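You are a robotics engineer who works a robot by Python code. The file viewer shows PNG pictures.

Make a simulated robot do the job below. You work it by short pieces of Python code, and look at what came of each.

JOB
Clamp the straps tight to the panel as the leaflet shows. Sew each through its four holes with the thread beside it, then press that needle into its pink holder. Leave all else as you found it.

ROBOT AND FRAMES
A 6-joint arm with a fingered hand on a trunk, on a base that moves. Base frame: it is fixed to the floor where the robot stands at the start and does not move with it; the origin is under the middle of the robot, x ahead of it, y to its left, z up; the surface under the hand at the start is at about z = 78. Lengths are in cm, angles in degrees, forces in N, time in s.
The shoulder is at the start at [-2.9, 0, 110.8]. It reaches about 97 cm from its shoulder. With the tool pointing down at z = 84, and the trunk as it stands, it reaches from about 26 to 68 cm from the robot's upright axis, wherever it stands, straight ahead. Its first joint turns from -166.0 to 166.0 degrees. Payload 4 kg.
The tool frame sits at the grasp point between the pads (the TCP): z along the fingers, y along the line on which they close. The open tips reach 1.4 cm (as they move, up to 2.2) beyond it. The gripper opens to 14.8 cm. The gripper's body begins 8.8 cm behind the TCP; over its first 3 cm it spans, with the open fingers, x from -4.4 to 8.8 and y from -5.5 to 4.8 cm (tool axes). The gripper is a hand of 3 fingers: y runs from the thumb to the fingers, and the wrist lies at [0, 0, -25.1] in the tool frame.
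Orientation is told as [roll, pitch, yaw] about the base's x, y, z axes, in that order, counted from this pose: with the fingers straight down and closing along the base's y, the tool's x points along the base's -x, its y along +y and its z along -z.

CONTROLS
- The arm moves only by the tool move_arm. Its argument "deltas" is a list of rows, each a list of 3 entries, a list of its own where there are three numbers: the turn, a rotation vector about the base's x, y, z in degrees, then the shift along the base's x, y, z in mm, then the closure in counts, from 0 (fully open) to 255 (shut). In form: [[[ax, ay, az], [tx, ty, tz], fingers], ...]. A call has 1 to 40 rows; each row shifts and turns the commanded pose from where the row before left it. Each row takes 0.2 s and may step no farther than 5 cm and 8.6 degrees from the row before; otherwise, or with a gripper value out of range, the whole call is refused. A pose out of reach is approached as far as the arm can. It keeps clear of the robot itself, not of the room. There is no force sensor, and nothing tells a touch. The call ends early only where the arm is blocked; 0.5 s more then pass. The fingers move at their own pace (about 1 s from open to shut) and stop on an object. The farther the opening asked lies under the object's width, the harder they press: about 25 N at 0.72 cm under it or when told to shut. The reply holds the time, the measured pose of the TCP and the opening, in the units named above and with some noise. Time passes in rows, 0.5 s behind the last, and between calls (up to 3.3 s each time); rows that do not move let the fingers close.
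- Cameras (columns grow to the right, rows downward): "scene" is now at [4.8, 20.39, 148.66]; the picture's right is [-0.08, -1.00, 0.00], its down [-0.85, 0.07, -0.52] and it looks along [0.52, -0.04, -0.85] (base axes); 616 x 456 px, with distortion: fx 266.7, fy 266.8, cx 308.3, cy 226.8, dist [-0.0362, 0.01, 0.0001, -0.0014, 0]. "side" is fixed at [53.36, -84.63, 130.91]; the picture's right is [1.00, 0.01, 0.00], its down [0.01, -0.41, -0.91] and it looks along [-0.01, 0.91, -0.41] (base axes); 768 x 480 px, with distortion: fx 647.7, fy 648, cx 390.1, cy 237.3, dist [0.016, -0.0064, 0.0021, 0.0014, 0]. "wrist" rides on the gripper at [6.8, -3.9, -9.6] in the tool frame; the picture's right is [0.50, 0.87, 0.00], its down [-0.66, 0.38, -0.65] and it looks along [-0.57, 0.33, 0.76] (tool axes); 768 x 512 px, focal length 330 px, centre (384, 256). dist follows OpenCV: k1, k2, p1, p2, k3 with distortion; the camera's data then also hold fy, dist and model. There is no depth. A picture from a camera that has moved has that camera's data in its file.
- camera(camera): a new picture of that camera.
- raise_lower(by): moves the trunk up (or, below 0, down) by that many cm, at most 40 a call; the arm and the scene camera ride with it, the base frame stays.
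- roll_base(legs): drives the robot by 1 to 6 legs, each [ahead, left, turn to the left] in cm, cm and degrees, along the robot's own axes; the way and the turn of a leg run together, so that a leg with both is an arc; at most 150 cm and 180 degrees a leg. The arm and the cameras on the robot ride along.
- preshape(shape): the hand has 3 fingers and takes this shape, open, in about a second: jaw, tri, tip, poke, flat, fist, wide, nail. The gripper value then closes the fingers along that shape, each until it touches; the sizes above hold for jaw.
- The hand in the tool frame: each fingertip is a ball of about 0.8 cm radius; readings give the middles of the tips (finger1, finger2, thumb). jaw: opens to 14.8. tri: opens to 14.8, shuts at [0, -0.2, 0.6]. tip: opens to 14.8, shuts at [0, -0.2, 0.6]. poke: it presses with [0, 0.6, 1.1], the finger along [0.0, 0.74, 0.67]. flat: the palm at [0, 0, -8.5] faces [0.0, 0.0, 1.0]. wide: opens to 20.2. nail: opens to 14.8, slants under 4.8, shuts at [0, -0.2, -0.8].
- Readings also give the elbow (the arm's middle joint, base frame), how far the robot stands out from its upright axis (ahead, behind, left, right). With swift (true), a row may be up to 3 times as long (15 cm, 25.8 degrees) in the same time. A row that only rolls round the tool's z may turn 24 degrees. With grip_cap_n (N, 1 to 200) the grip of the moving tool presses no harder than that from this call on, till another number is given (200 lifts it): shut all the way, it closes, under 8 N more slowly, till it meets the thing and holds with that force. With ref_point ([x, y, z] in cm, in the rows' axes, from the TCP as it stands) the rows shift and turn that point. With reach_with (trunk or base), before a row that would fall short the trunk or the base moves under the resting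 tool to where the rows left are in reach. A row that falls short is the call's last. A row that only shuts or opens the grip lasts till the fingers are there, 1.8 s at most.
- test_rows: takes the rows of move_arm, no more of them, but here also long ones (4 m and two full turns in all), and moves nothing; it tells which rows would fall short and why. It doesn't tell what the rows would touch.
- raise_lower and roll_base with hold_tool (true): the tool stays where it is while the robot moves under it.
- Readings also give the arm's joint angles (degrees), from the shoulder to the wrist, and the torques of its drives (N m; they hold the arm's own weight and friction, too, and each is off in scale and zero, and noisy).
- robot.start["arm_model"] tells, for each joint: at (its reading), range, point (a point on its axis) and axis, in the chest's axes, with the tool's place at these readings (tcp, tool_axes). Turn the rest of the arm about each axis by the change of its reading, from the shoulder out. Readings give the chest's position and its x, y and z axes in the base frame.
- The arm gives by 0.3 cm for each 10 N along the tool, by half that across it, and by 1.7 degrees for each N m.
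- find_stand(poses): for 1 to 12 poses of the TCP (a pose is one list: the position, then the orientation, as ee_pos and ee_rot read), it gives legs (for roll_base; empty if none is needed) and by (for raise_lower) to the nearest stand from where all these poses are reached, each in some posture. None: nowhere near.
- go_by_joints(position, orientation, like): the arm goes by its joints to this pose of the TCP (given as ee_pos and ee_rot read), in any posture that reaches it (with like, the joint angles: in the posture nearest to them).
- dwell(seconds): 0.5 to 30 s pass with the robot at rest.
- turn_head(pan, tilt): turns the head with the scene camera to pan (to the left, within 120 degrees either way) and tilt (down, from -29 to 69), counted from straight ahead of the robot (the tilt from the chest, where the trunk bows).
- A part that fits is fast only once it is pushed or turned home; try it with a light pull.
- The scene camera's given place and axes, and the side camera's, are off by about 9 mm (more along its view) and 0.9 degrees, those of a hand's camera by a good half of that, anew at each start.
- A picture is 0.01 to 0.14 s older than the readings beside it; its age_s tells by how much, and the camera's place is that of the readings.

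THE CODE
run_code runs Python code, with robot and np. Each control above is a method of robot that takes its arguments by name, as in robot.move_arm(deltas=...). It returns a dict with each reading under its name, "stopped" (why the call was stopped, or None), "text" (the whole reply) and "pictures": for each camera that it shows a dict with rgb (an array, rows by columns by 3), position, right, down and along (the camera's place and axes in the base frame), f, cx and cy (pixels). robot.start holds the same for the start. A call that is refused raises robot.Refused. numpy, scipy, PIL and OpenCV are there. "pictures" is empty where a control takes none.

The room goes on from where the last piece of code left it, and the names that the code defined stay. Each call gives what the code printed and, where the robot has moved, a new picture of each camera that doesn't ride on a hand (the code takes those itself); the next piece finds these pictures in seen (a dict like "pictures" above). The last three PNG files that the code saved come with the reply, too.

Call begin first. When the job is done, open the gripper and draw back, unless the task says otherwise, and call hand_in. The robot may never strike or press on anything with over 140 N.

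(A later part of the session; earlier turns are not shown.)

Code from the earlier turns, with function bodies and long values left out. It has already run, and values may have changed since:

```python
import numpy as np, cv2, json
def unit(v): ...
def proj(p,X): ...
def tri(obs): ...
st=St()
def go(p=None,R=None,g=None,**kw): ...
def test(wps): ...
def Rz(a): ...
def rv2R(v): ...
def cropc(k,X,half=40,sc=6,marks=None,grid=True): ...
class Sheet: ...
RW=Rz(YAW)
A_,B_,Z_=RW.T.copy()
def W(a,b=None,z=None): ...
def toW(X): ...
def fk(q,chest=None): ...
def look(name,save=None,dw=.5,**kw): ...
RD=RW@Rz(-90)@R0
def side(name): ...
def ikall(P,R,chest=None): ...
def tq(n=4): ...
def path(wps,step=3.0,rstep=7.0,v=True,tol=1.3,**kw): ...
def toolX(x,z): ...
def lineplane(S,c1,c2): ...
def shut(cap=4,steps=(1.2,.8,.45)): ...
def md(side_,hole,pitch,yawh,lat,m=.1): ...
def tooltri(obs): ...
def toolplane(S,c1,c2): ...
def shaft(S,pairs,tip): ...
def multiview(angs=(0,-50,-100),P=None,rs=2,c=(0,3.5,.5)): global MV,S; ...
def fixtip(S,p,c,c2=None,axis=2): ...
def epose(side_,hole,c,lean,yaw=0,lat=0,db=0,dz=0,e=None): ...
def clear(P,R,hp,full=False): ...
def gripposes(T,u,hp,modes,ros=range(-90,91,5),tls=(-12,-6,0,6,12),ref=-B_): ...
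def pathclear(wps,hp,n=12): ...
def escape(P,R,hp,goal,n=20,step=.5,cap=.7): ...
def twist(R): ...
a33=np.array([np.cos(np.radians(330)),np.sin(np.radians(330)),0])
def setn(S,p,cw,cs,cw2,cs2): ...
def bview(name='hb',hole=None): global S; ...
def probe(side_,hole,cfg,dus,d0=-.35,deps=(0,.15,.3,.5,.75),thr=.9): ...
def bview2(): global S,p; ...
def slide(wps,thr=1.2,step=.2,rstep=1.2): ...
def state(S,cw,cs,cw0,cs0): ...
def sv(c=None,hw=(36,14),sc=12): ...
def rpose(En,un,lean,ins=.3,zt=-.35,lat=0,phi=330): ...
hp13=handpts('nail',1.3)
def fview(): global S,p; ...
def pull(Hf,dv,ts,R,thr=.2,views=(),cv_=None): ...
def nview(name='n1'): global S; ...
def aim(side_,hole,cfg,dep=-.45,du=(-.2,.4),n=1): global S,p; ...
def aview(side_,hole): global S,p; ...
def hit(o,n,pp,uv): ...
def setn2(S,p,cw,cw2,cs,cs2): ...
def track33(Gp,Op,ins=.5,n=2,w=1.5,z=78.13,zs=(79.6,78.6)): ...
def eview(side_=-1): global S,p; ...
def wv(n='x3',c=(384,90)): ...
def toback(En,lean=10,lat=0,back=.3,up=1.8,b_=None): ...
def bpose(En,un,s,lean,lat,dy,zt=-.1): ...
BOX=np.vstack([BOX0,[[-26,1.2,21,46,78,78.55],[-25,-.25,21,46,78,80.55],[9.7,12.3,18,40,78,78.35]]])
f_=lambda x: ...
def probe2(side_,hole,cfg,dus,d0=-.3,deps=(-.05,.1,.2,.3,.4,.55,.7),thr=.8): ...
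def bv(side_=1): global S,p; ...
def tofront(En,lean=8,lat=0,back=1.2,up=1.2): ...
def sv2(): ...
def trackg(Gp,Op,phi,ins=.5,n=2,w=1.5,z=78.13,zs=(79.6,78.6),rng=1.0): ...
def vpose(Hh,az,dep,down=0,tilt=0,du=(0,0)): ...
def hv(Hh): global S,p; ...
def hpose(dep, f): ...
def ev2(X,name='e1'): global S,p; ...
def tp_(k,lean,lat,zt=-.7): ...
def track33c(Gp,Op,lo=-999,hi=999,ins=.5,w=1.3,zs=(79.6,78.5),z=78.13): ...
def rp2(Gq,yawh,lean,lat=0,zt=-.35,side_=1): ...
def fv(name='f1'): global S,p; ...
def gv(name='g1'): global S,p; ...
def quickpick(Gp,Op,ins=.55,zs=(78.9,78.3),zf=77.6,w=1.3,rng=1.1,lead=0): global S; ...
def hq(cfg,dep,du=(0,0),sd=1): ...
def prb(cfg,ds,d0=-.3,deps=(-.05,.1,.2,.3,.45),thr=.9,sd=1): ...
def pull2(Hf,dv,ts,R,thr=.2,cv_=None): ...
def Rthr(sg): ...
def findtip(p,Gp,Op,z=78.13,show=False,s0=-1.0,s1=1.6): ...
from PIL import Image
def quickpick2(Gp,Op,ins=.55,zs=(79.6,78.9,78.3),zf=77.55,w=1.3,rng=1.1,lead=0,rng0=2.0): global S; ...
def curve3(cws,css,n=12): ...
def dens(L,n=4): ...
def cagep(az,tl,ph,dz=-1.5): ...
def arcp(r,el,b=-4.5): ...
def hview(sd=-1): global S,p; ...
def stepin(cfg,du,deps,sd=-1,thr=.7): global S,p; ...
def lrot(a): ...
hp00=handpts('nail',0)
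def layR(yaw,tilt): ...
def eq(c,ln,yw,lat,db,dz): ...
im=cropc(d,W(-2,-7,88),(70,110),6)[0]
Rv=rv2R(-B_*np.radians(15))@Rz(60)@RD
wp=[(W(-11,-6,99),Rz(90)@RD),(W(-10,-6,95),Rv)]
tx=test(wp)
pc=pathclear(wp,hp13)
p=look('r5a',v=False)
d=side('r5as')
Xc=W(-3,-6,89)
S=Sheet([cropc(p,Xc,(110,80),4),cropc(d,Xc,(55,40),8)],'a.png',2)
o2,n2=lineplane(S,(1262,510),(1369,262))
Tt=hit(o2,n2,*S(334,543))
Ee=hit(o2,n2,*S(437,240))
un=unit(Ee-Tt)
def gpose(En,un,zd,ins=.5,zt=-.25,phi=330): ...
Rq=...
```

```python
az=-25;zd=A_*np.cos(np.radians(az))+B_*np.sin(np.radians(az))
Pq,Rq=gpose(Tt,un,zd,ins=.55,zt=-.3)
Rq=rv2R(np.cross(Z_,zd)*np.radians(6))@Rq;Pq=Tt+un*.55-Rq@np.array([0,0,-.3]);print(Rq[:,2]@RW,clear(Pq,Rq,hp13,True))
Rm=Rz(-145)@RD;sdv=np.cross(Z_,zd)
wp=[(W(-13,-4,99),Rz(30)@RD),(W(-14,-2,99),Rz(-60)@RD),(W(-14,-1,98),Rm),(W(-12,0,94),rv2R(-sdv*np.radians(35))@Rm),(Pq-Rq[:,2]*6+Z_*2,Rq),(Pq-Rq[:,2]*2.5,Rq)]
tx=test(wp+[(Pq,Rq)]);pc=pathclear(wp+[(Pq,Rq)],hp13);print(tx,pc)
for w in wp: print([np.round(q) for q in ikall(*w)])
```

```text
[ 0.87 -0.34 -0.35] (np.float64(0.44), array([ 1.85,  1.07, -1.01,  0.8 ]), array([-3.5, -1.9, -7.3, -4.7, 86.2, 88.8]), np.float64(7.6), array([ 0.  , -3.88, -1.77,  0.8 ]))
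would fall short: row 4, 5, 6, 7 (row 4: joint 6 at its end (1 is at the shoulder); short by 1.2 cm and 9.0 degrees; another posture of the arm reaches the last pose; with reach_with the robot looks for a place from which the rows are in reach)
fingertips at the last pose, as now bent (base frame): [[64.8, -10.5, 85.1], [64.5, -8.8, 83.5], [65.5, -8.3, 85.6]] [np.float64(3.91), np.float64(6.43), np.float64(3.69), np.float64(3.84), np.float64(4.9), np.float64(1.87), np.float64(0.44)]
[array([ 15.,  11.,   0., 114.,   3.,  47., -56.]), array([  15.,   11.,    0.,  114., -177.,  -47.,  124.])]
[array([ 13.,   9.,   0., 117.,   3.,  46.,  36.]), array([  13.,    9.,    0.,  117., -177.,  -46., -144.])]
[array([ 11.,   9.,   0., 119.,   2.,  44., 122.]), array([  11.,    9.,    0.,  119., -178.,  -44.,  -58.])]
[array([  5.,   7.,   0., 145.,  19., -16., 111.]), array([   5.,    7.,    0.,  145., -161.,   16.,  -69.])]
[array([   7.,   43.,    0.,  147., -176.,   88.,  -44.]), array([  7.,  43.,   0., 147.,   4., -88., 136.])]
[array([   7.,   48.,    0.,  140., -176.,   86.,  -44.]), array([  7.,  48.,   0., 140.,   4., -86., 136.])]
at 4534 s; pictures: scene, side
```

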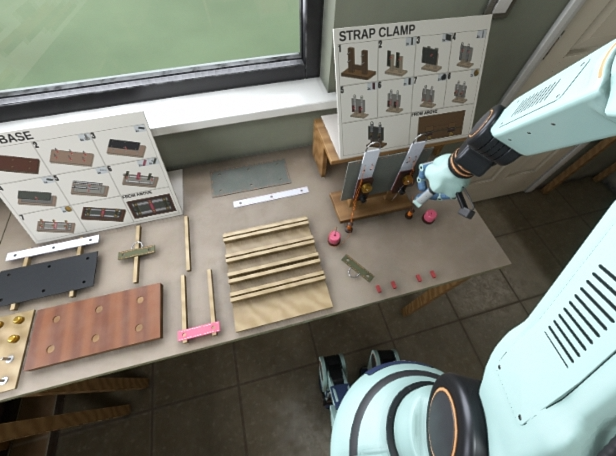

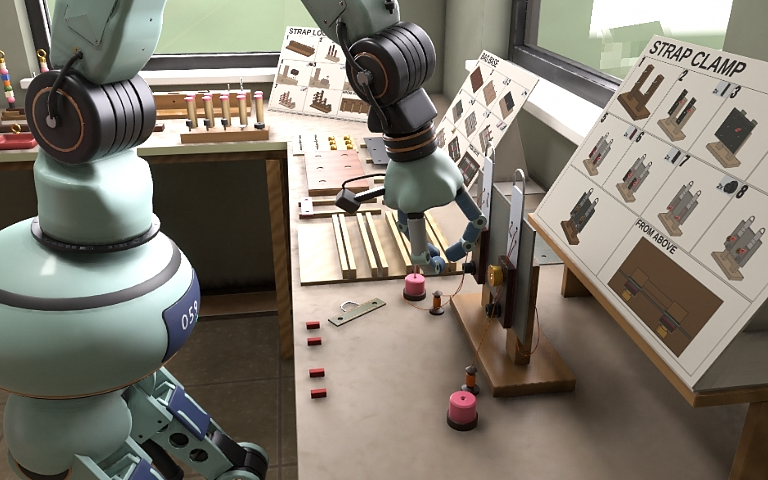

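```python
def jway(qa,qb,n=8): return [fk(qa+(qb-qa)*t) for t in np.linspace(0,1,n+1)[1:]]
def ikp(P,R,sel):
    return [q for q in ikall(P,R) if abs(q[4])<90][0]
Pa,Ra=W(-14,-1,88),Rz(-145)@RD
qa=ikp(Pa,Ra,0);qb=ikp(Pq-Rq[:,2]*3+Z_*.5,Rq,0);print(qa,qb)
jw=jway(qa,qb,8)
print([np.round(toW(w[0]),1) for w in jw])
wp=[(W(-13,-4,97),Rz(30)@RD),(W(-14,-2,95),Rz(-60)@RD),(Pa,Ra)]+jw
tx=test(wp+[(Pq,Rq)]);pc=pathclear(wp+[(Pq,Rq)],hp13);print(tx,np.array(pc))
```

```text
[ 10.88  21.05   0.   122.08   3.34  28.58 121.57] [  7.19  47.12   0.   140.92   3.93 -85.72 136.16]
[array([-11.6,  -1.9,  85.2]), array([-9.5, -2.7, 83.1]), array([-7.7, -3.4, 81.9]), array([-6.3, -3.8, 81.3]), array([-5.3, -4. , 81.5]), array([-4.9, -4. , 82.4]), array([-4.9, -3.7, 83.8]), array([-5.4, -3.2, 85.9])]
every row is in reach
fingertips at the last pose, as now bent (base frame): [[64.8, -10.5, 85.1], [64.5, -8.8, 83.5], [65.5, -8.3, 85.6]] [3.91 6.43 3.01 1.88 0.76 0.4  0.4  0.8  1.27 1.61 1.87 0.44]
at 4538 s; pictures: scene, side
```

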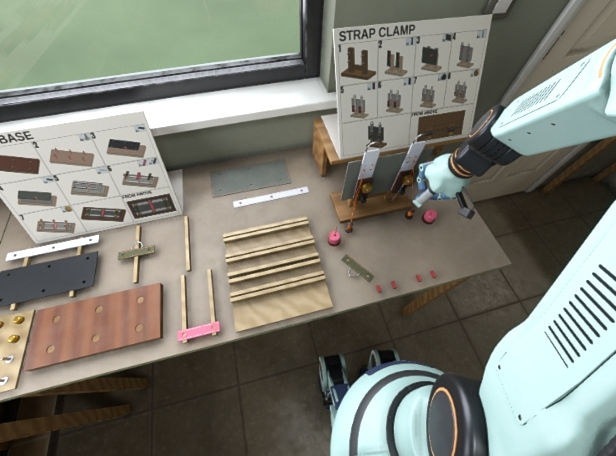

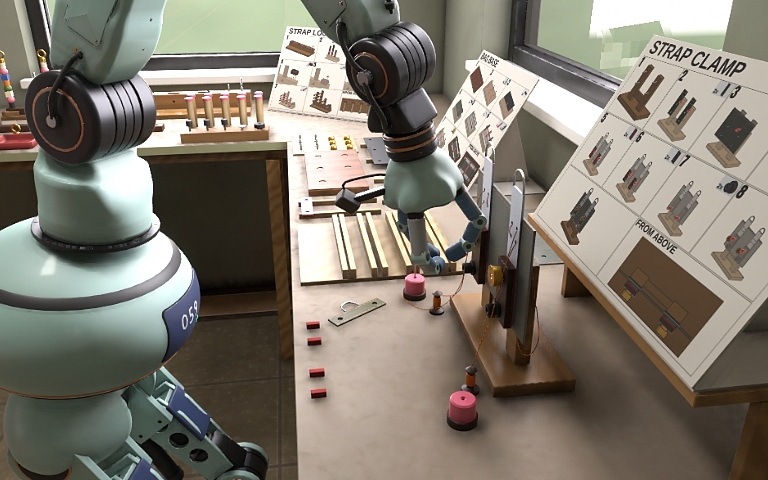

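```python
ps=[(-12.3,-1.65,86.3),(-10.8,-2.2,85.2),(-9.5,-2.7,84.6),(-8.3,-3.0,84.3),(-7.4,-3.2,84.3),(-6.7,-3.3,84.6),(-6.2,-3.2,85),(-5.6,-3.1,85.3)]
jw2=[(W(*a_),w[1]) for a_,w in zip(ps,jw)]
for w in jw2: print(np.round(ikp(*w,0)))
wp=[(W(-13,-4,97),Rz(30)@RD),(W(-14,-2,95),Rz(-60)@RD),(Pa,Ra)]+jw2
tx=test(wp);pc=pathclear(wp,hp13);print(tx,np.array(pc))
assert 'every' in tx and min(pc)>1
path(wp[:3],step=3,rstep=8,v=False,tol=2);path(wp[3:],step=1.5,rstep=4,v=False,tol=2)
p=look('r5b',v=False);d=side('r5bs');mk=[Tt,Tt+un*1,Tt+un*3,Ee]
S=Sheet([cropc(p,Tt+un*2,(110,80),4,marks=mk),cropc(d,Tt+un*2,(55,40),8,marks=mk)],'a.png',2);print(p['nloc'],(p['TP']-p['cp'])@RW,st.last['joint angles'])
```

```text
[ 10.  22.   0. 126.   3.  15. 124.]
[ 10.  23.   0. 130.   0.   1. 129.]
[ 10.  25.   0. 133.   4. -13. 127.]
[  9.  28.   0. 136.   4. -27. 129.]
[  8.  32.   0. 139.   4. -42. 131.]
[  8.  36.   0. 141.   4. -58. 133.]
[  8.  42.   0. 142.   4. -73. 134.]
[  7.  48.   0. 141.   4. -87. 136.]
every row is in reach
fingertips at the last pose, as now bent (base frame): [[61.9, -9.9, 86.1], [61.5, -8.2, 84.5], [62.6, -7.7, 86.6]] [3.91 6.43 3.01 3.21 3.21 3.21 3.6  3.38 2.99 2.84 2.48]
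0 [ 0.02 -0.14  0.06] [7.2, 47.8, 0.0, 140.5, 4.4, -85.8, 136.0]
at 4554 s; pictures: scene, side, a.png
```

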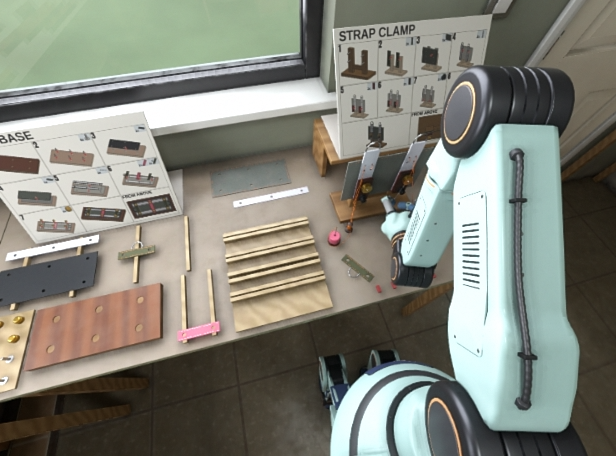

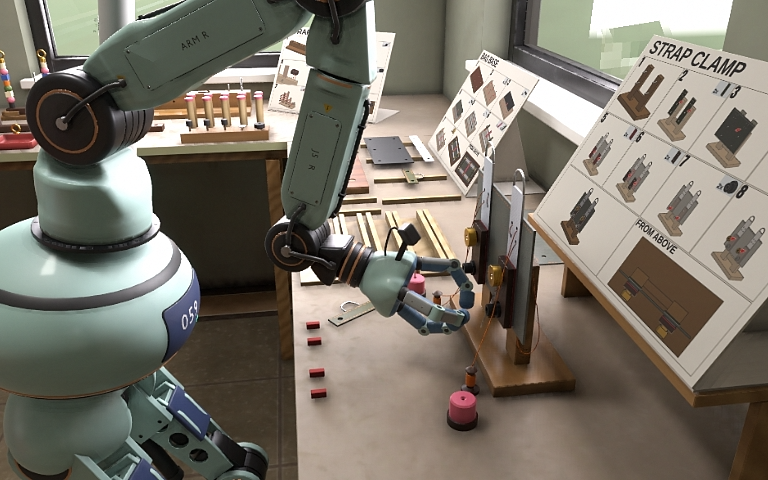

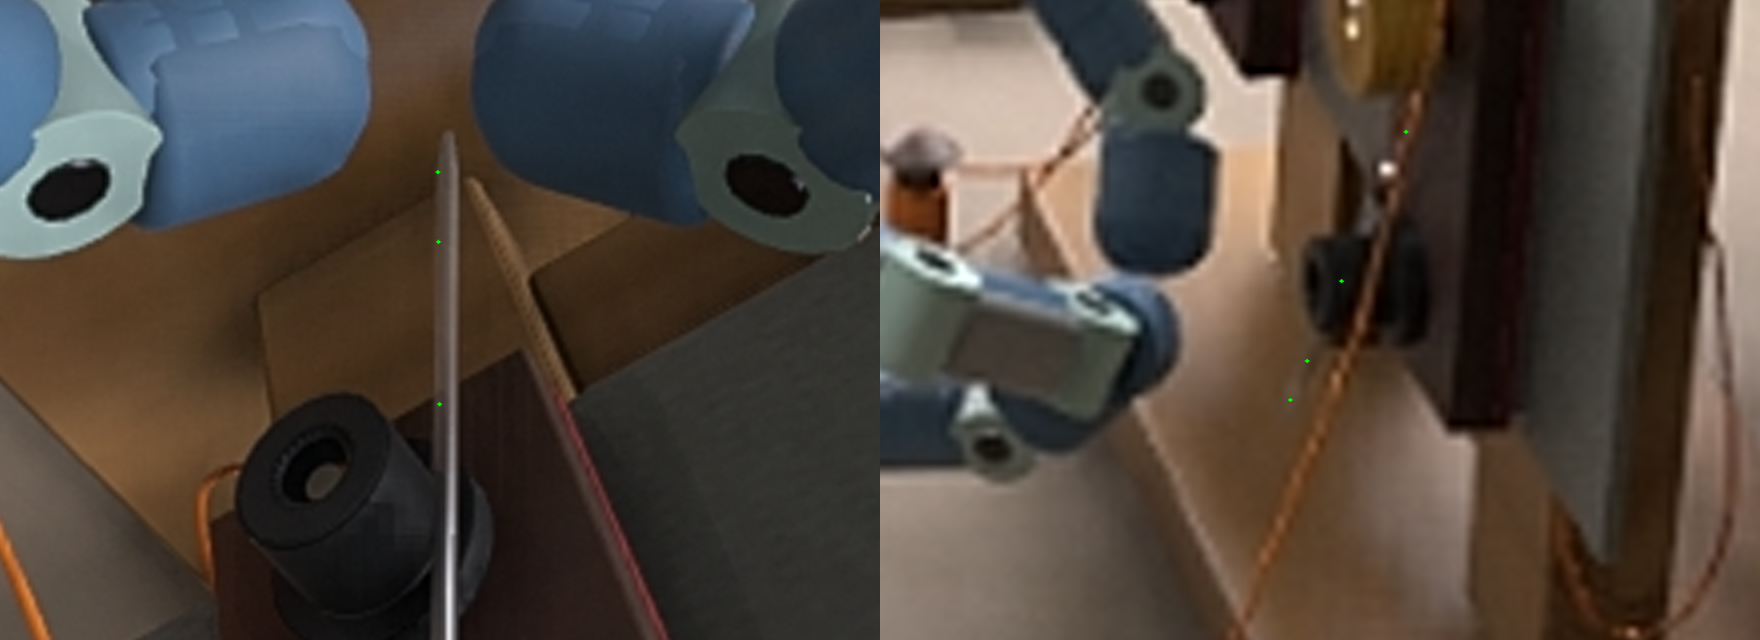

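```python
ob1=S(449,130);ob1b=S(444,630);print(S(1386,168)[1],proj(d,Ee))
go(st.p+np.cross(Z_,zd)*1.0+Rq[:,2]*.3-Z_*.5,Rq,step=.6,v=False)
p=look('r5c',v=False);ds=[side('r5cs') for i in range(3)];d=dict(ds[0]);d['rgb']=np.mean([x['rgb'] for x in ds],0).astype(np.uint8)
c2=cropc(d,Tt+un*1,(27.5,20),16,marks=[Tt]);c2=(cv2.convertScaleAbs(c2[0],alpha=1.8,beta=-20),)+c2[1:]
S=Sheet([cropc(p,Tt+un*1,(110,80),4,marks=mk),c2],'a.png',2);print(p['nloc'],(p['TP']-p['cp'])@RW)
```

```text
[495.25 295.  ] [497.7  290.42]
0 [ 0.03 -0.15 -0.03]
at 4560 s; pictures: scene, side, a.png
```

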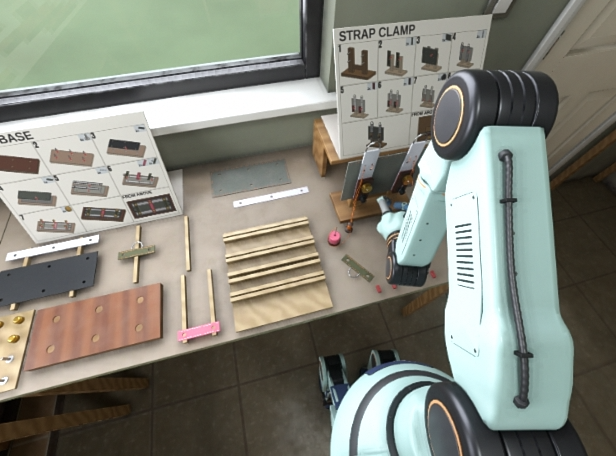

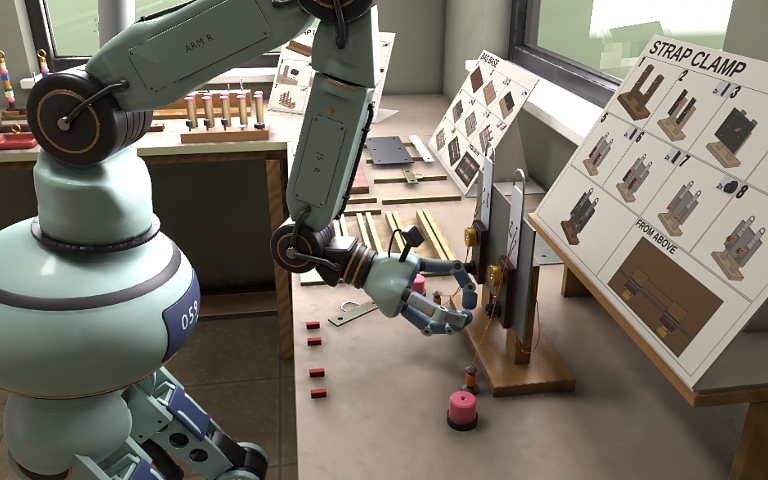

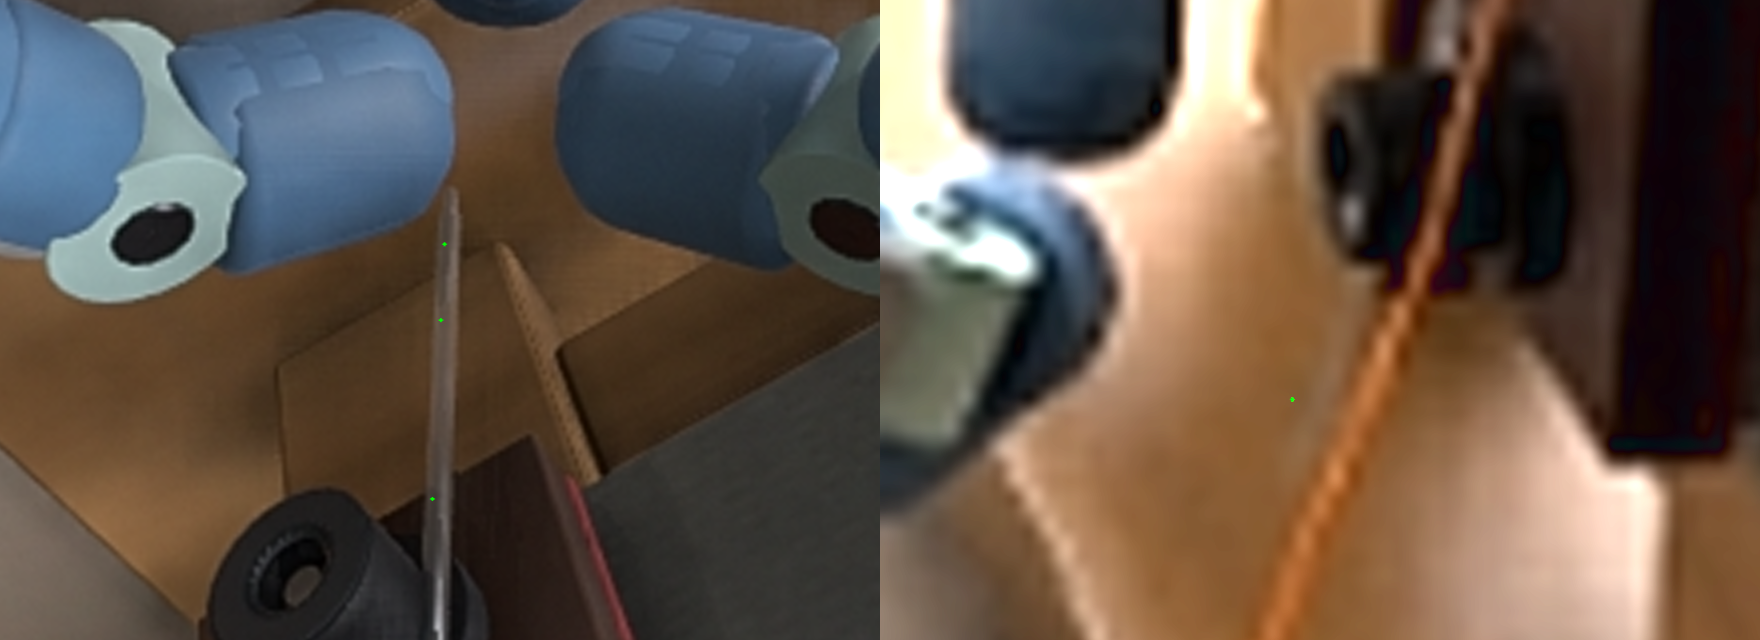

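```python
o2,n2=lineplane(S,(1290,468),(1445,30));o1,n1=lineplane(S,(452,187),(436,630))
Tt=hit(o2,n2,*S(452,187));un=unit(np.cross(n1,n2));un*=np.sign(un[2]);print(toW(Tt),un@RW,tri([S(452,187),S(1290,468)]))
off=p['TP']-p['cp']
Pq=Tt+un*.45-Rq@np.array([0,-.08,-.3])-off;print(clear(Pq+off,Rq,hp13,True))
go(Pq-Rq[:,2]*1.2,Rq,step=.8,v=False)
p=look('r5d',v=False,dw=0);d=side('r5ds');mk=[Tt,Tt+un*1,Tt+un*3]
S=Sheet([cropc(p,Tt+un*1,(110,80),4,marks=mk),cropc(d,Tt+un*1,(27.5,20),16,marks=mk)],'a.png',2);print(p['nloc'],(p['TP']-p['cp'])@RW,p['TR'].T@(Tt-p['TP']),p['TR'].T@un)
```

```text
[-3.09 -3.65 82.88] [ 0.1  -0.28  0.95] (array([65.15, -8.64, 82.99]), [array([-0.7, -1.1]), array([-0.3,  0.2])])
(np.float64(0.45), array([-3.07,  1.77, -1.32,  0.8 ]), array([ -3.75,   6.9 , -11.9 ,  11.9 ,  78.  ,  79.7 ]), np.float64(8.02), array([ 0.  , -4.56, -2.67,  0.8 ]))
0 [ 0.06 -0.13  0.08] [-0.45  0.24  0.98] [ 0.85 -0.51 -0.15]
at 4565 s; pictures: scene, side, a.png
```

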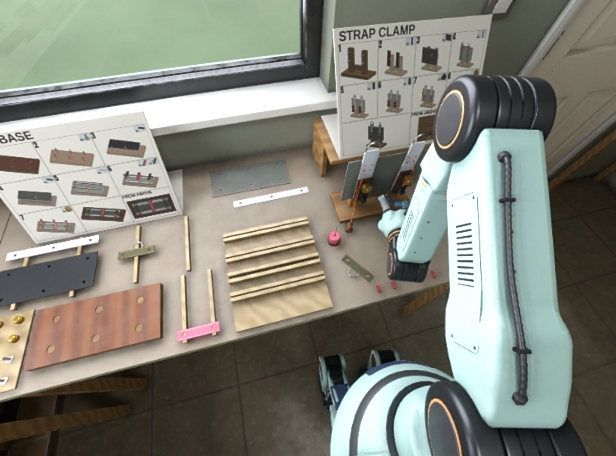

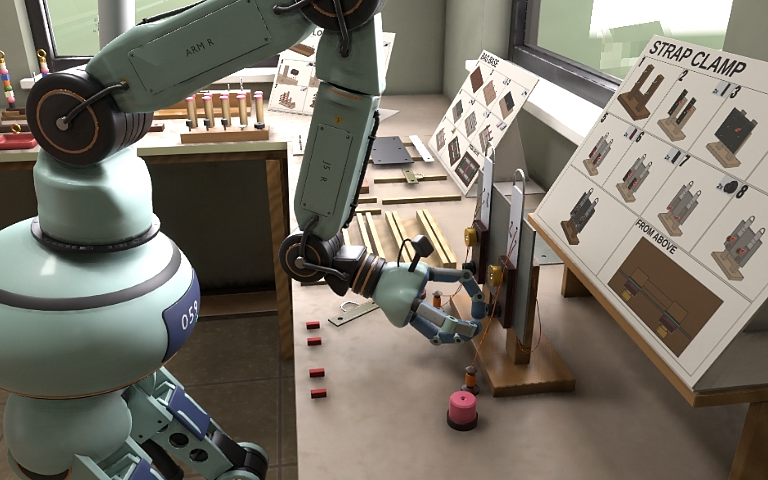

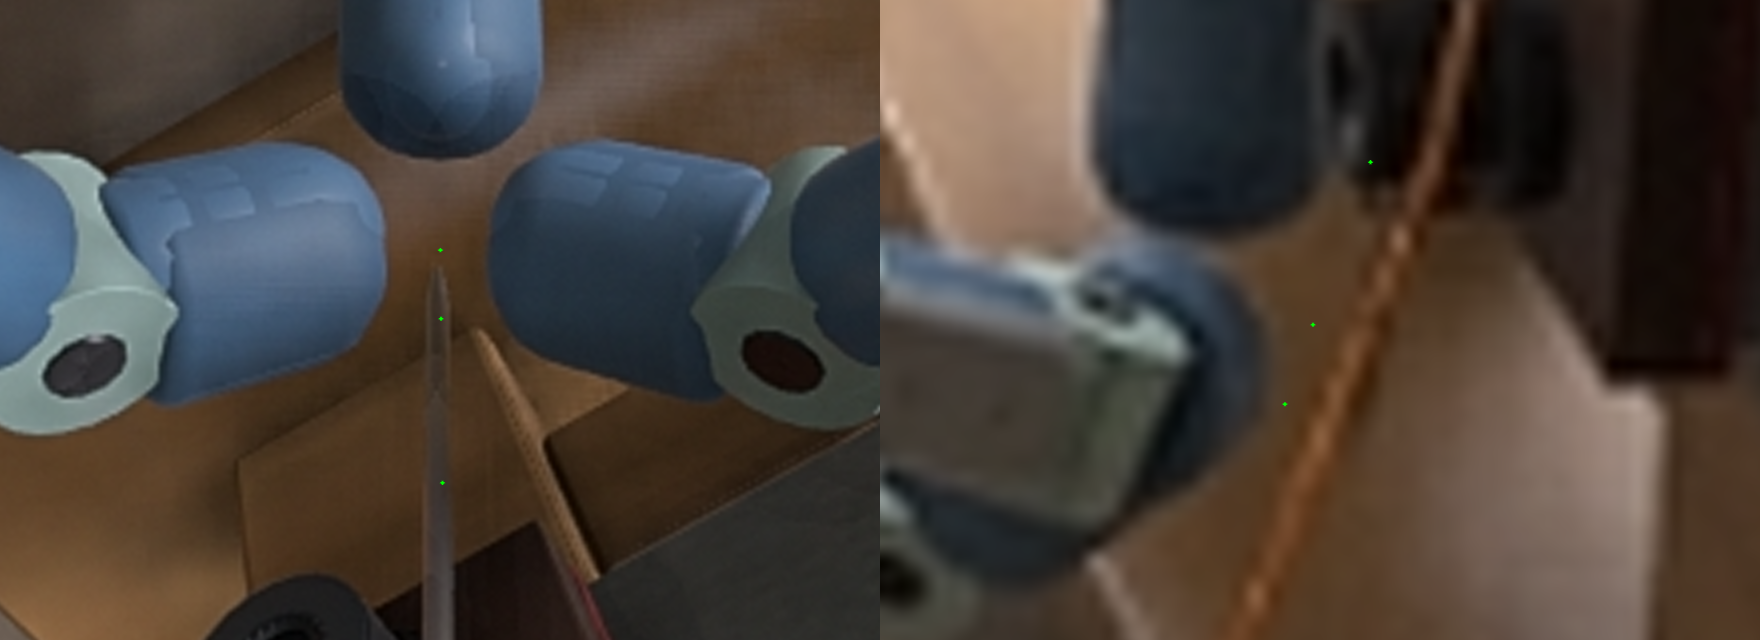

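```python
ob1=S(438,266);t0=tq(1)
go(Pq+Rq[:,2]*.1+un*.1,Rq,step=.4,v=False);print(np.round(np.array(st.last['joint torques'])-t0,2))
p=look('r5e',v=False,dw=0);d=side('r5es')
S=Sheet([cropc(p,Tt+un*1,(110,80),4,marks=mk),cropc(d,Tt+un*1,(27.5,20),16,marks=mk)],'a.png',2);print(p['nloc'],(p['TP']-p['cp'])@RW,p['TR'].T@(Tt-p['TP']),p['TR'].T@un)
```

```text
[ 0.61 -0.72 -0.08 -0.5  -0.06  0.12 -0.05]
0 [ 0.05 -0.11  0.12] [-0.55  0.33 -0.27] [ 0.85 -0.5  -0.15]
at 4571 s; pictures: scene, side, a.png
```

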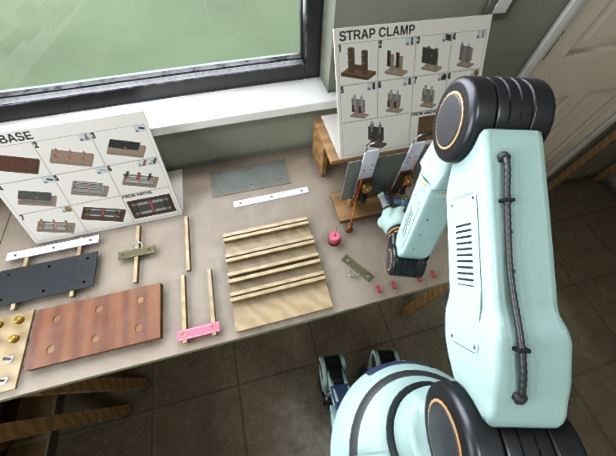

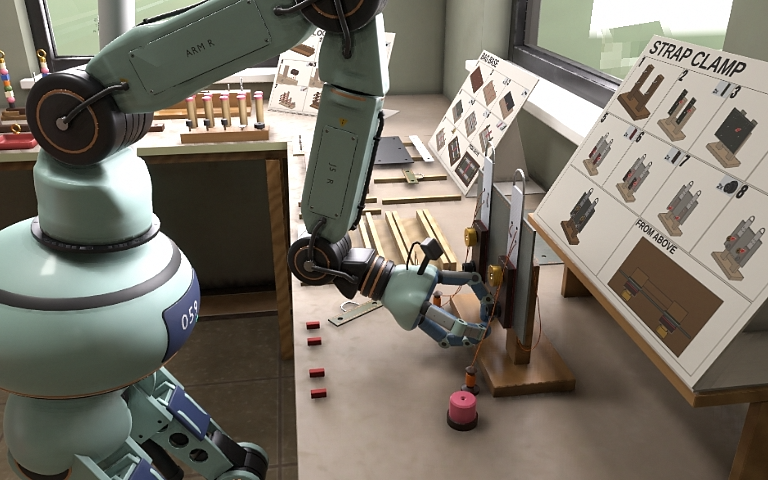

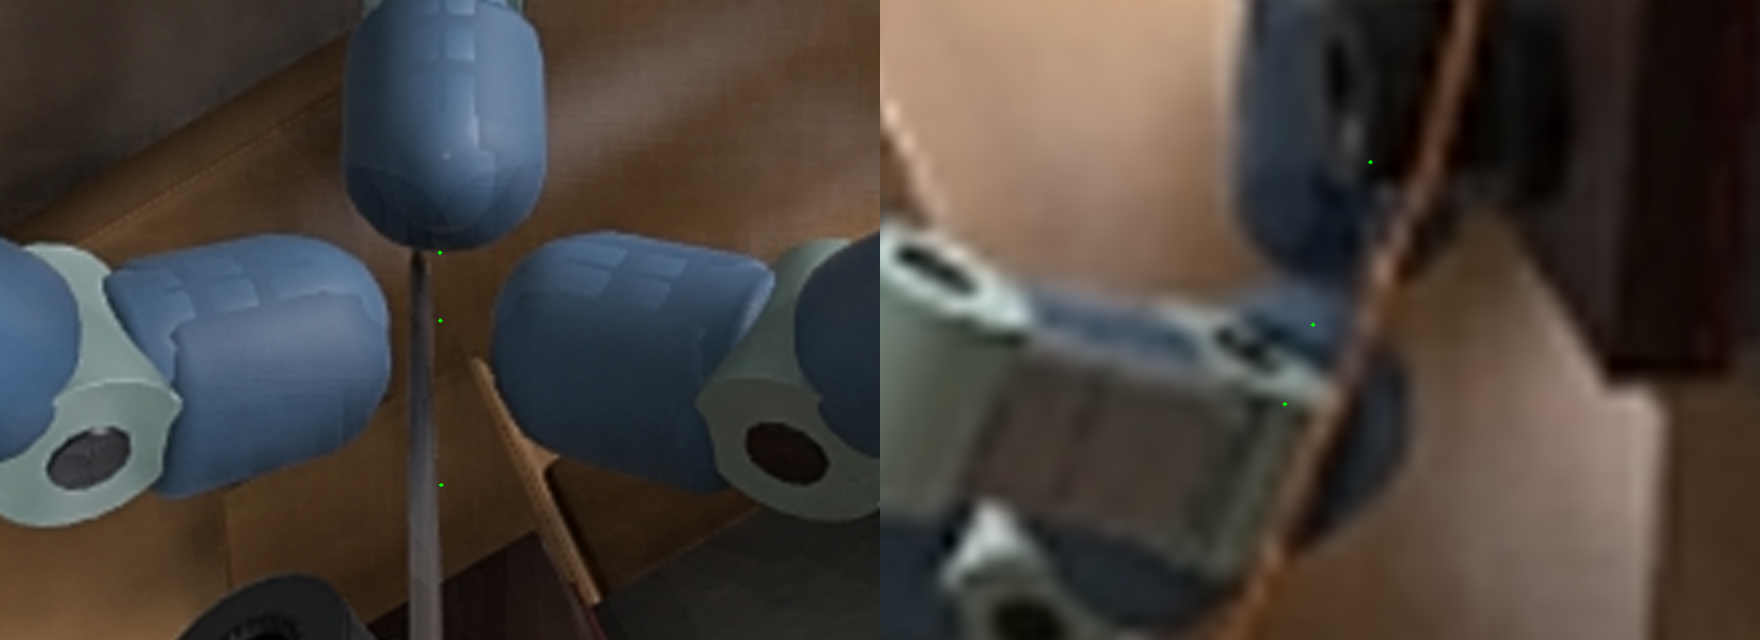

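```python
o2,n2=lineplane(S,(1335,400),(1405,210));o1,n1=lineplane(S,(418,250),(426,630))
T2=hit(o2,n2,*S(418,250));u2=unit(np.cross(n1,n2));u2*=np.sign(u2[2]);print(toW(T2),u2@RW,p['TR'].T@(T2-p['TP']))
off=p['TP']-p['cp']
best=None
for dt in (0,4,8,12):
    R_=rv2R(np.cross(Z_,zd)*np.radians(dt))@Rq;P_=T2+u2*.4-R_@np.array([0,-.08,-.3]);c=clear(P_,R_,hp13,True);print(dt,c[:3])
    if best is None or c[0]>best[0]+.1: best=(c[0],P_,R_)
assert best[0]>.25
Tt,un=T2,u2;Pq,Rq=best[1]-off,best[2]
go(Pq,Rq,step=.3,rstep=3,v=False)
mk=[Tt,Tt+un*1,Tt+un*3]
p=look('r5f',v=False,dw=0);i1=[cropc(p,Tt+un*1,(110,80),4,marks=mk)]
shut(5,())
p=look('r5g',v=False,dw=0);i1+=[cropc(p,Tt+un*1,(110,80),4,marks=mk)]
go(st.p-Rq[:,2]*1.2+B_*.3,Rq,step=.3,v=False)
p=look('r5h',v=False);d=side('r5hs')
S=Sheet(i1+[cropc(p,(384,160),(176,128),2.5),cropc(d,Tt+un*3,(55,40),8,marks=mk)],'a.png',2);print(st.last['fingertips'])
```

```text
[-2.91 -3.85 82.28] [ 0.12 -0.26  0.96] [-0.8   0.75  0.17]
0 (np.float64(-0.06), array([-4.82,  2.78, -4.02,  0.92]), array([-30.,  40., -60., 100.,  70.,  78.]))
4 (np.float64(0.2), array([-2.76,  1.6 , -1.24,  0.8 ]), array([ -3.75,   6.9 , -11.9 ,  11.9 ,  78.  ,  79.7 ]))
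8 (np.float64(0.4), array([ 0.  , -3.54, -1.32,  0.8 ]), array([ -0.52,  -0.2 , -11.5 ,  11.5 ,  84.  , 101.  ]))
12 (np.float64(0.23), array([ 0.  , -3.54, -1.32,  0.8 ]), array([ -0.52,  -0.2 , -11.5 ,  11.5 ,  84.  , 101.  ]))
0.0 [[0.65, 0.43, -0.68], [-0.75, 0.41, -0.84], [0.01, -0.73, -0.82]]
[[0.57, 0.3, -0.82], [-0.64, 0.38, -0.85], [0.02, -0.59, -0.83]]
at 4579 s; pictures: scene, side, a.png
```

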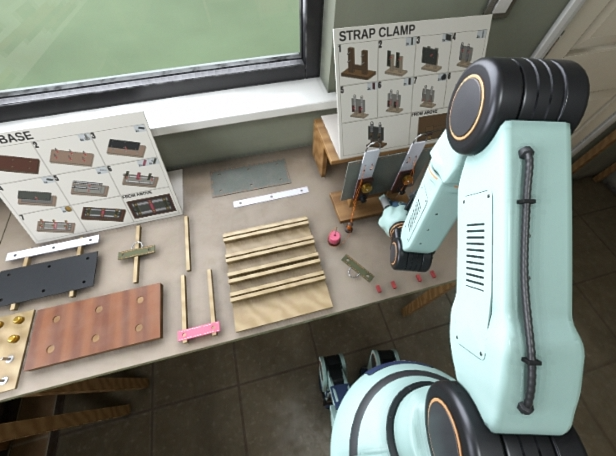

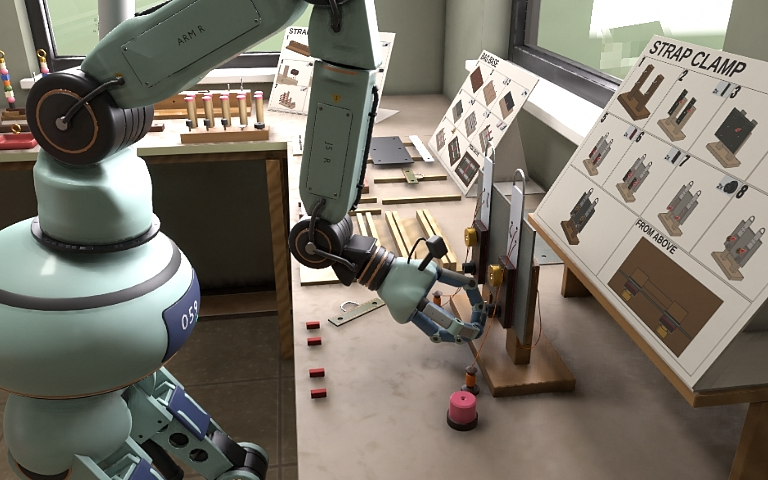

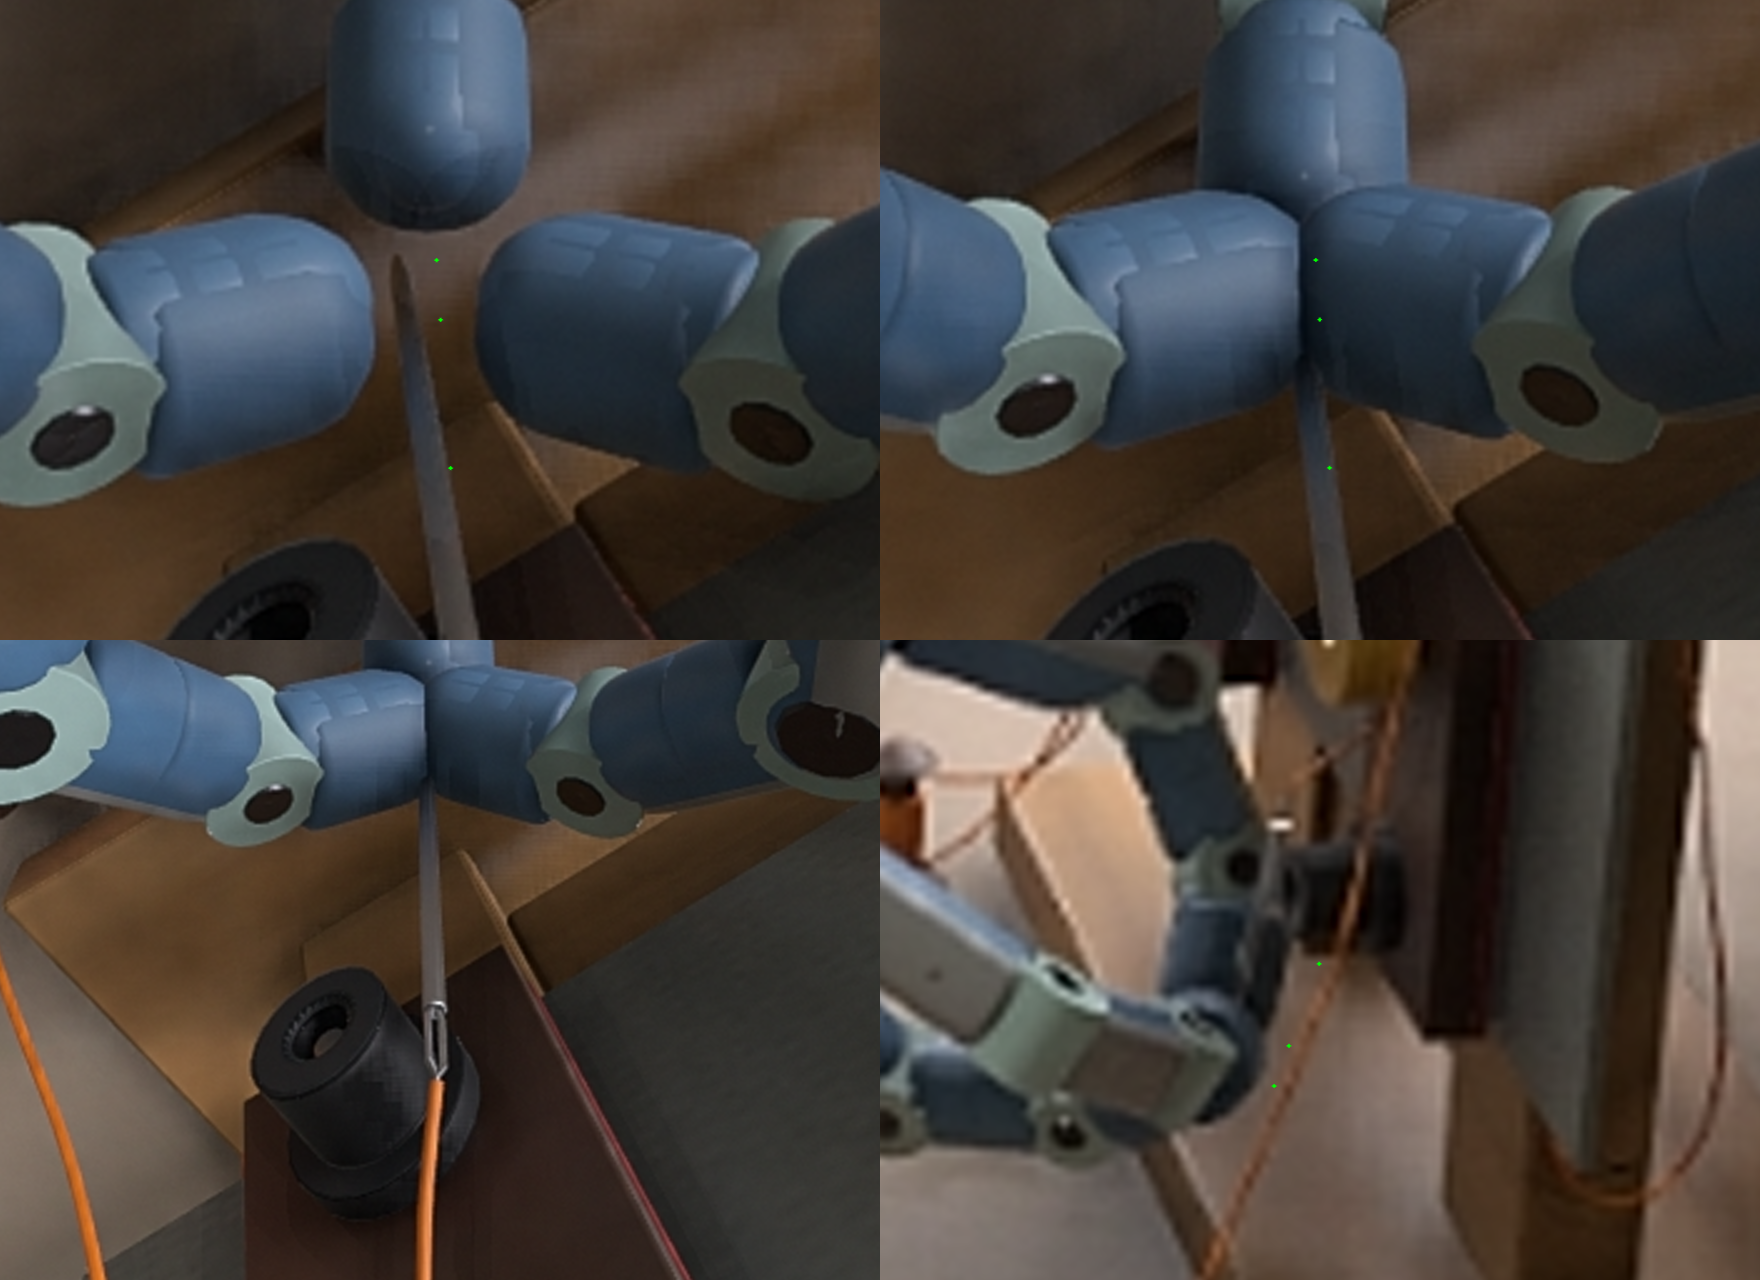

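```python
ps=[(-6.5,-3.1,83.8),(-7.6,-3.0,83.8),(-8.8,-2.8,83.8),(-10,-2.4,83.8),(-11.2,-2.0,84),(-12.5,-1.55,84.2),(-13.6,-1.15,84.3)]
Rs=[jw[i][1] for i in (6,5,4,3,2,1,0)]
wp=[(W(*a_),R_) for a_,R_ in zip(ps,Rs)]+[(W(-14.5,-.8,84.3),Ra)]
for w in wp: print(np.round(ikp(*w,0)),np.round(toW(w[0]+w[1]@a33*6.7),1))
tx=test(wp);pc=pathclear(wp,hp00);print(tx,np.array(pc));assert 'every' in tx and min(pc)>.3
fr=[]
for w in (wp[:3],wp[3:6],wp[6:]):
    path(w,step=.8,rstep=4,v=False,tol=2);fr.append(cropc(side('s'),W(-5,-6,88),(110,80),4))
p=look('r5i',v=False)
S=Sheet(fr+[cropc(p,(384,160),(176,128),2.5)],'a.png',2);print(st.last['fingertips'],st.last['joint angles'])
```

```text
[  7.  44.   0. 141.   4. -75. 135.] [-4.1 -5.6 89.5]
[  8.  38.   0. 142.   4. -60. 133.] [-4.3 -5.7 89. ]
[  9.  32.   0. 141.   4. -45. 131.] [-4.8 -5.6 88.3]
[  9.  28.   0. 139.   4. -31. 129.] [-5.3 -5.4 87.6]
[  9.  25.   0. 137.   3. -16. 127.] [-6.  -5.  86.9]
[ 10.  24.   0. 133.   1.  -2. 128.] [-6.9 -4.6 86.2]
[ 10.  24.   0. 128.   4.  11. 122.] [-7.7 -4.1 85.3]
[ 11.  26.   0. 123.   4.  23. 121.] [-8.4 -3.6 84.3]
every row is in reach
fingertips at the last pose, as now bent (base frame): [[53.7, -8.6, 85.1], [52.7, -7.7, 85.2], [54.0, -7.5, 85.1]] [1.59 2.5  3.4  3.98 4.44 3.83 2.8  1.61]
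[[0.57, 0.3, -0.82], [-0.64, 0.38, -0.85], [0.02, -0.59, -0.83]] [10.8, 25.6, 0.0, 122.8, 3.5, 23.3, 121.3]
at 4586 s; pictures: scene, side, a.png
```

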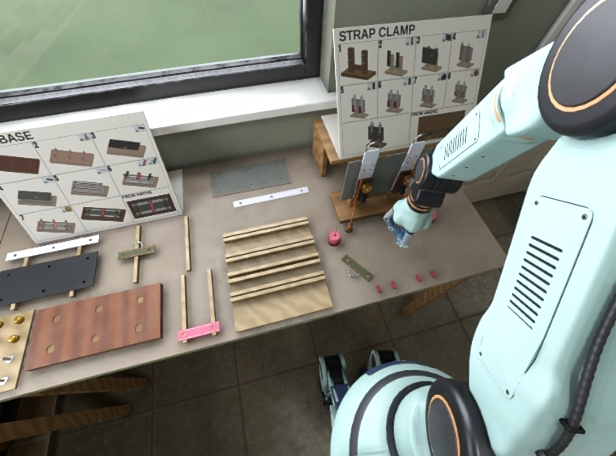

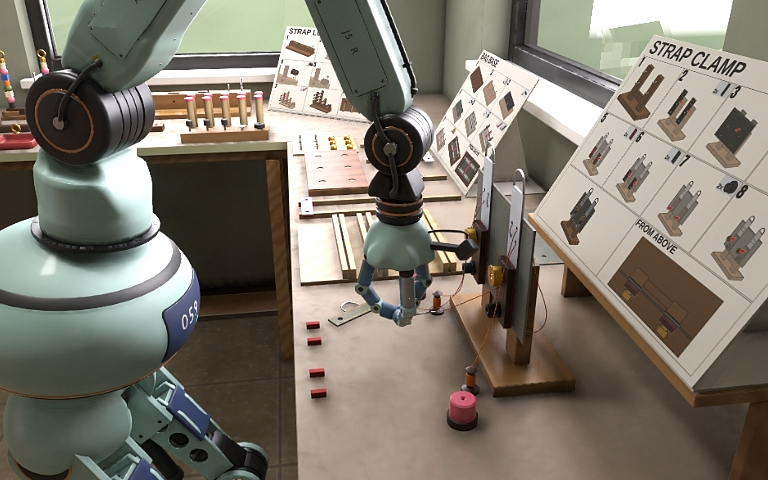

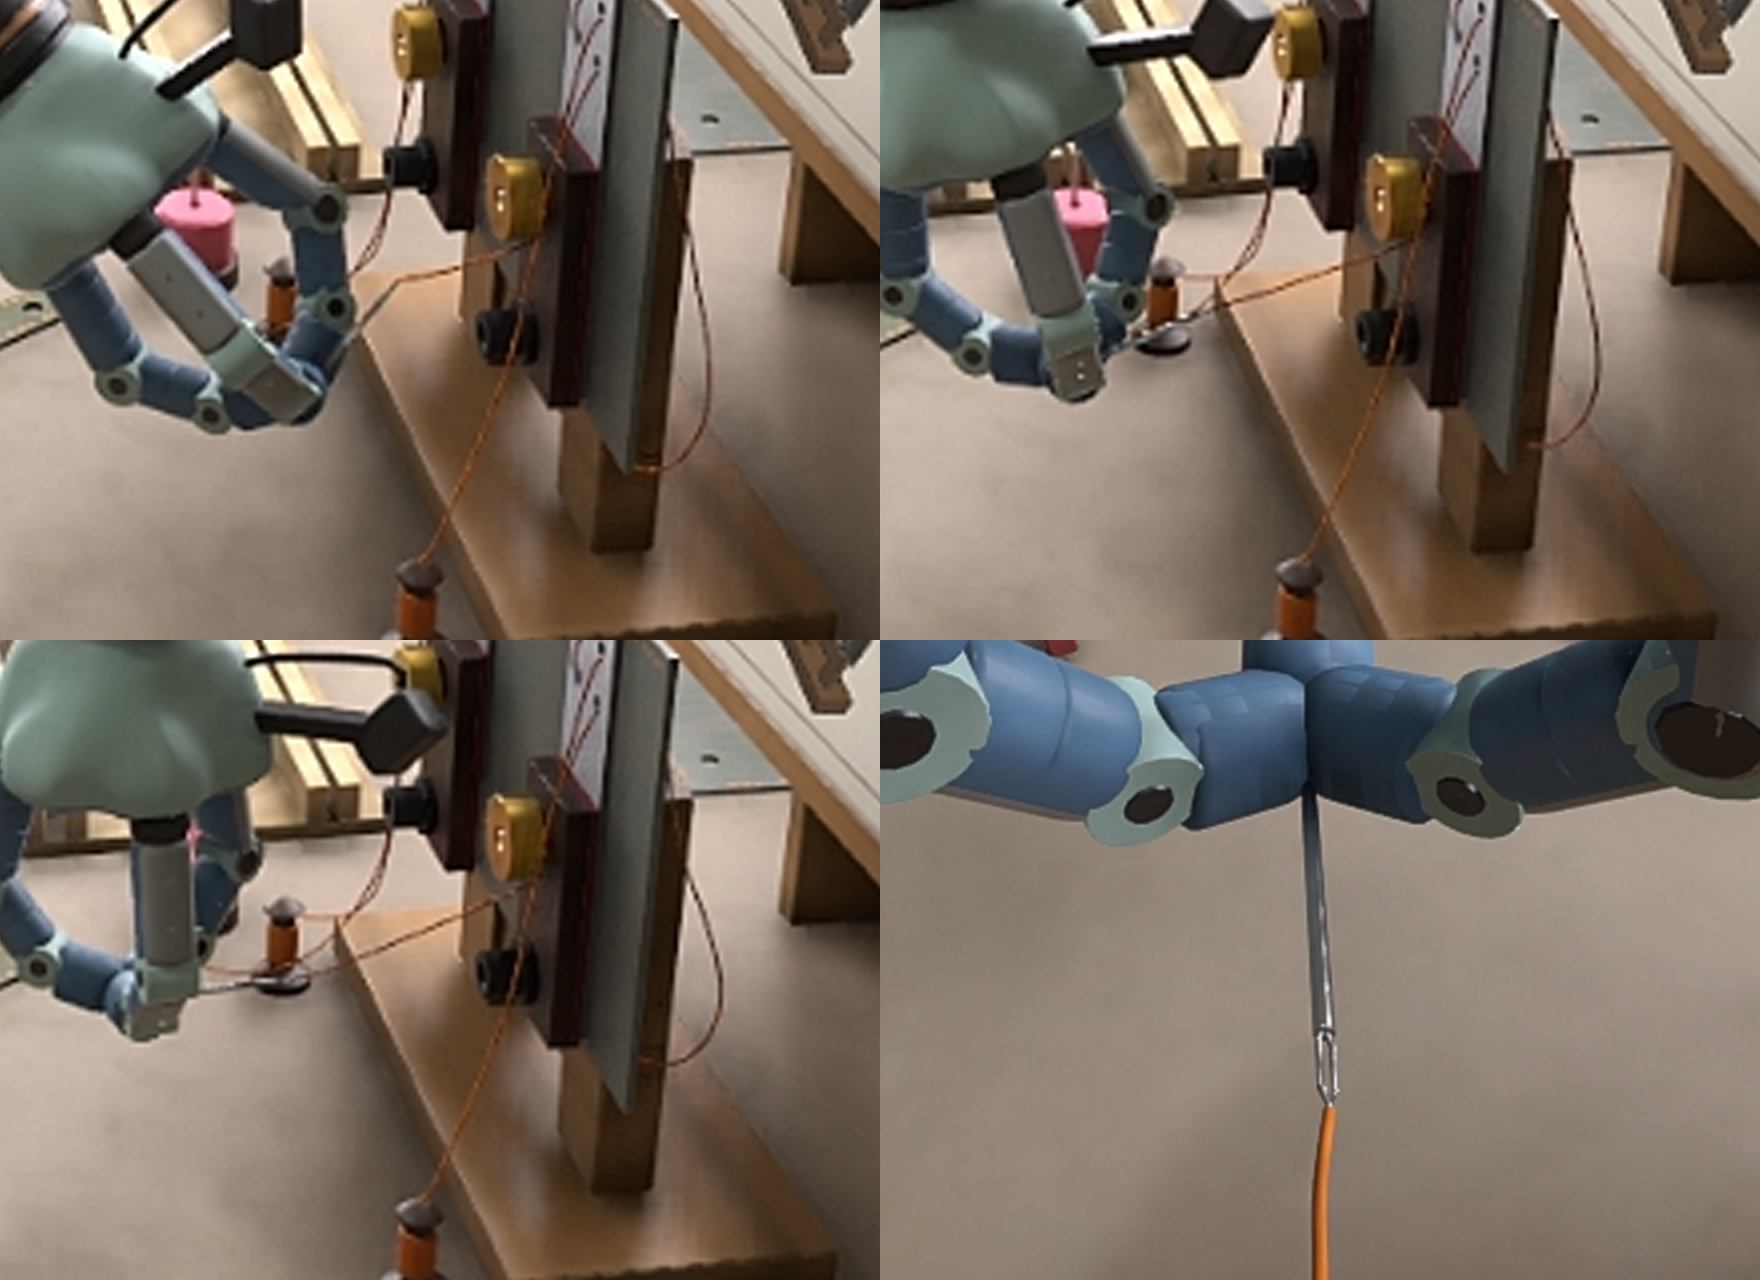

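```python
Rl=Rz(-160)@RD
wp=[(W(-19,2,85),Rz(-150)@RD),(W(-23,6,84.5),Rz(-152)@RD),(W(-19,3,81),Rl),(W(-17,1.5,78.9),Rl)]
for w in wp: print(np.round(ikp(*w,0)),np.round(toW(w[0]+w[1]@a33*6.7),1),np.linalg.norm(w[0]+w[1]@a33*6.7-W(-2.3,-6.3,91)))
tx=test(wp);pc=pathclear(wp,hp00);print(tx,np.array(pc));assert 'every' in tx and min(pc)>.3
fr=[]
for w in (wp[:2],wp[2:]):
    path(w,step=.8,rstep=4,v=False,tol=2);fr.append(cropc(side('s'),W(-9,-3,86),(137.5,100),3.2))
p=look('r5j',v=False);d=side('s')
S=Sheet(fr+[cropc(p,(384,160),(176,128),2.5),cropc(d,st.p+st.R@a33*3,(55,40),8)],'a.png',2);print(st.last['fingertips'],st.last['joint angles'],(p['TP']-p['cp'])@RW)
```

```text
[  9.  21.   0. 133.   4.  18. 127.] [-13.2  -1.3  85. ] 13.388832478641225
[  4.  18.   0. 142.   3.  12. 135.] [-17.3   2.4  84.5] 18.556592520104914
[  7.  27.   0. 133.   5.  12. 138.] [-13.9  -1.3  81. ] 16.085408996966738
[  9.  32.   0. 128.   6.  12. 136.] [-11.9  -2.8  78.9] 15.816143797714615
every row is in reach
fingertips at the last pose, as now bent (base frame): [[50.7, -6.7, 79.7], [50.0, -5.7, 79.8], [51.2, -5.8, 79.7]] [1.61 6.56 3.06 0.96]
[[0.57, 0.3, -0.82], [-0.64, 0.38, -0.85], [0.02, -0.59, -0.83]] [8.8, 31.8, 0.0, 127.6, 5.2, 12.4, 136.2] [ 0.09 -0.13  0.01]
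at 4594 s; pictures: scene, side, a.png
```

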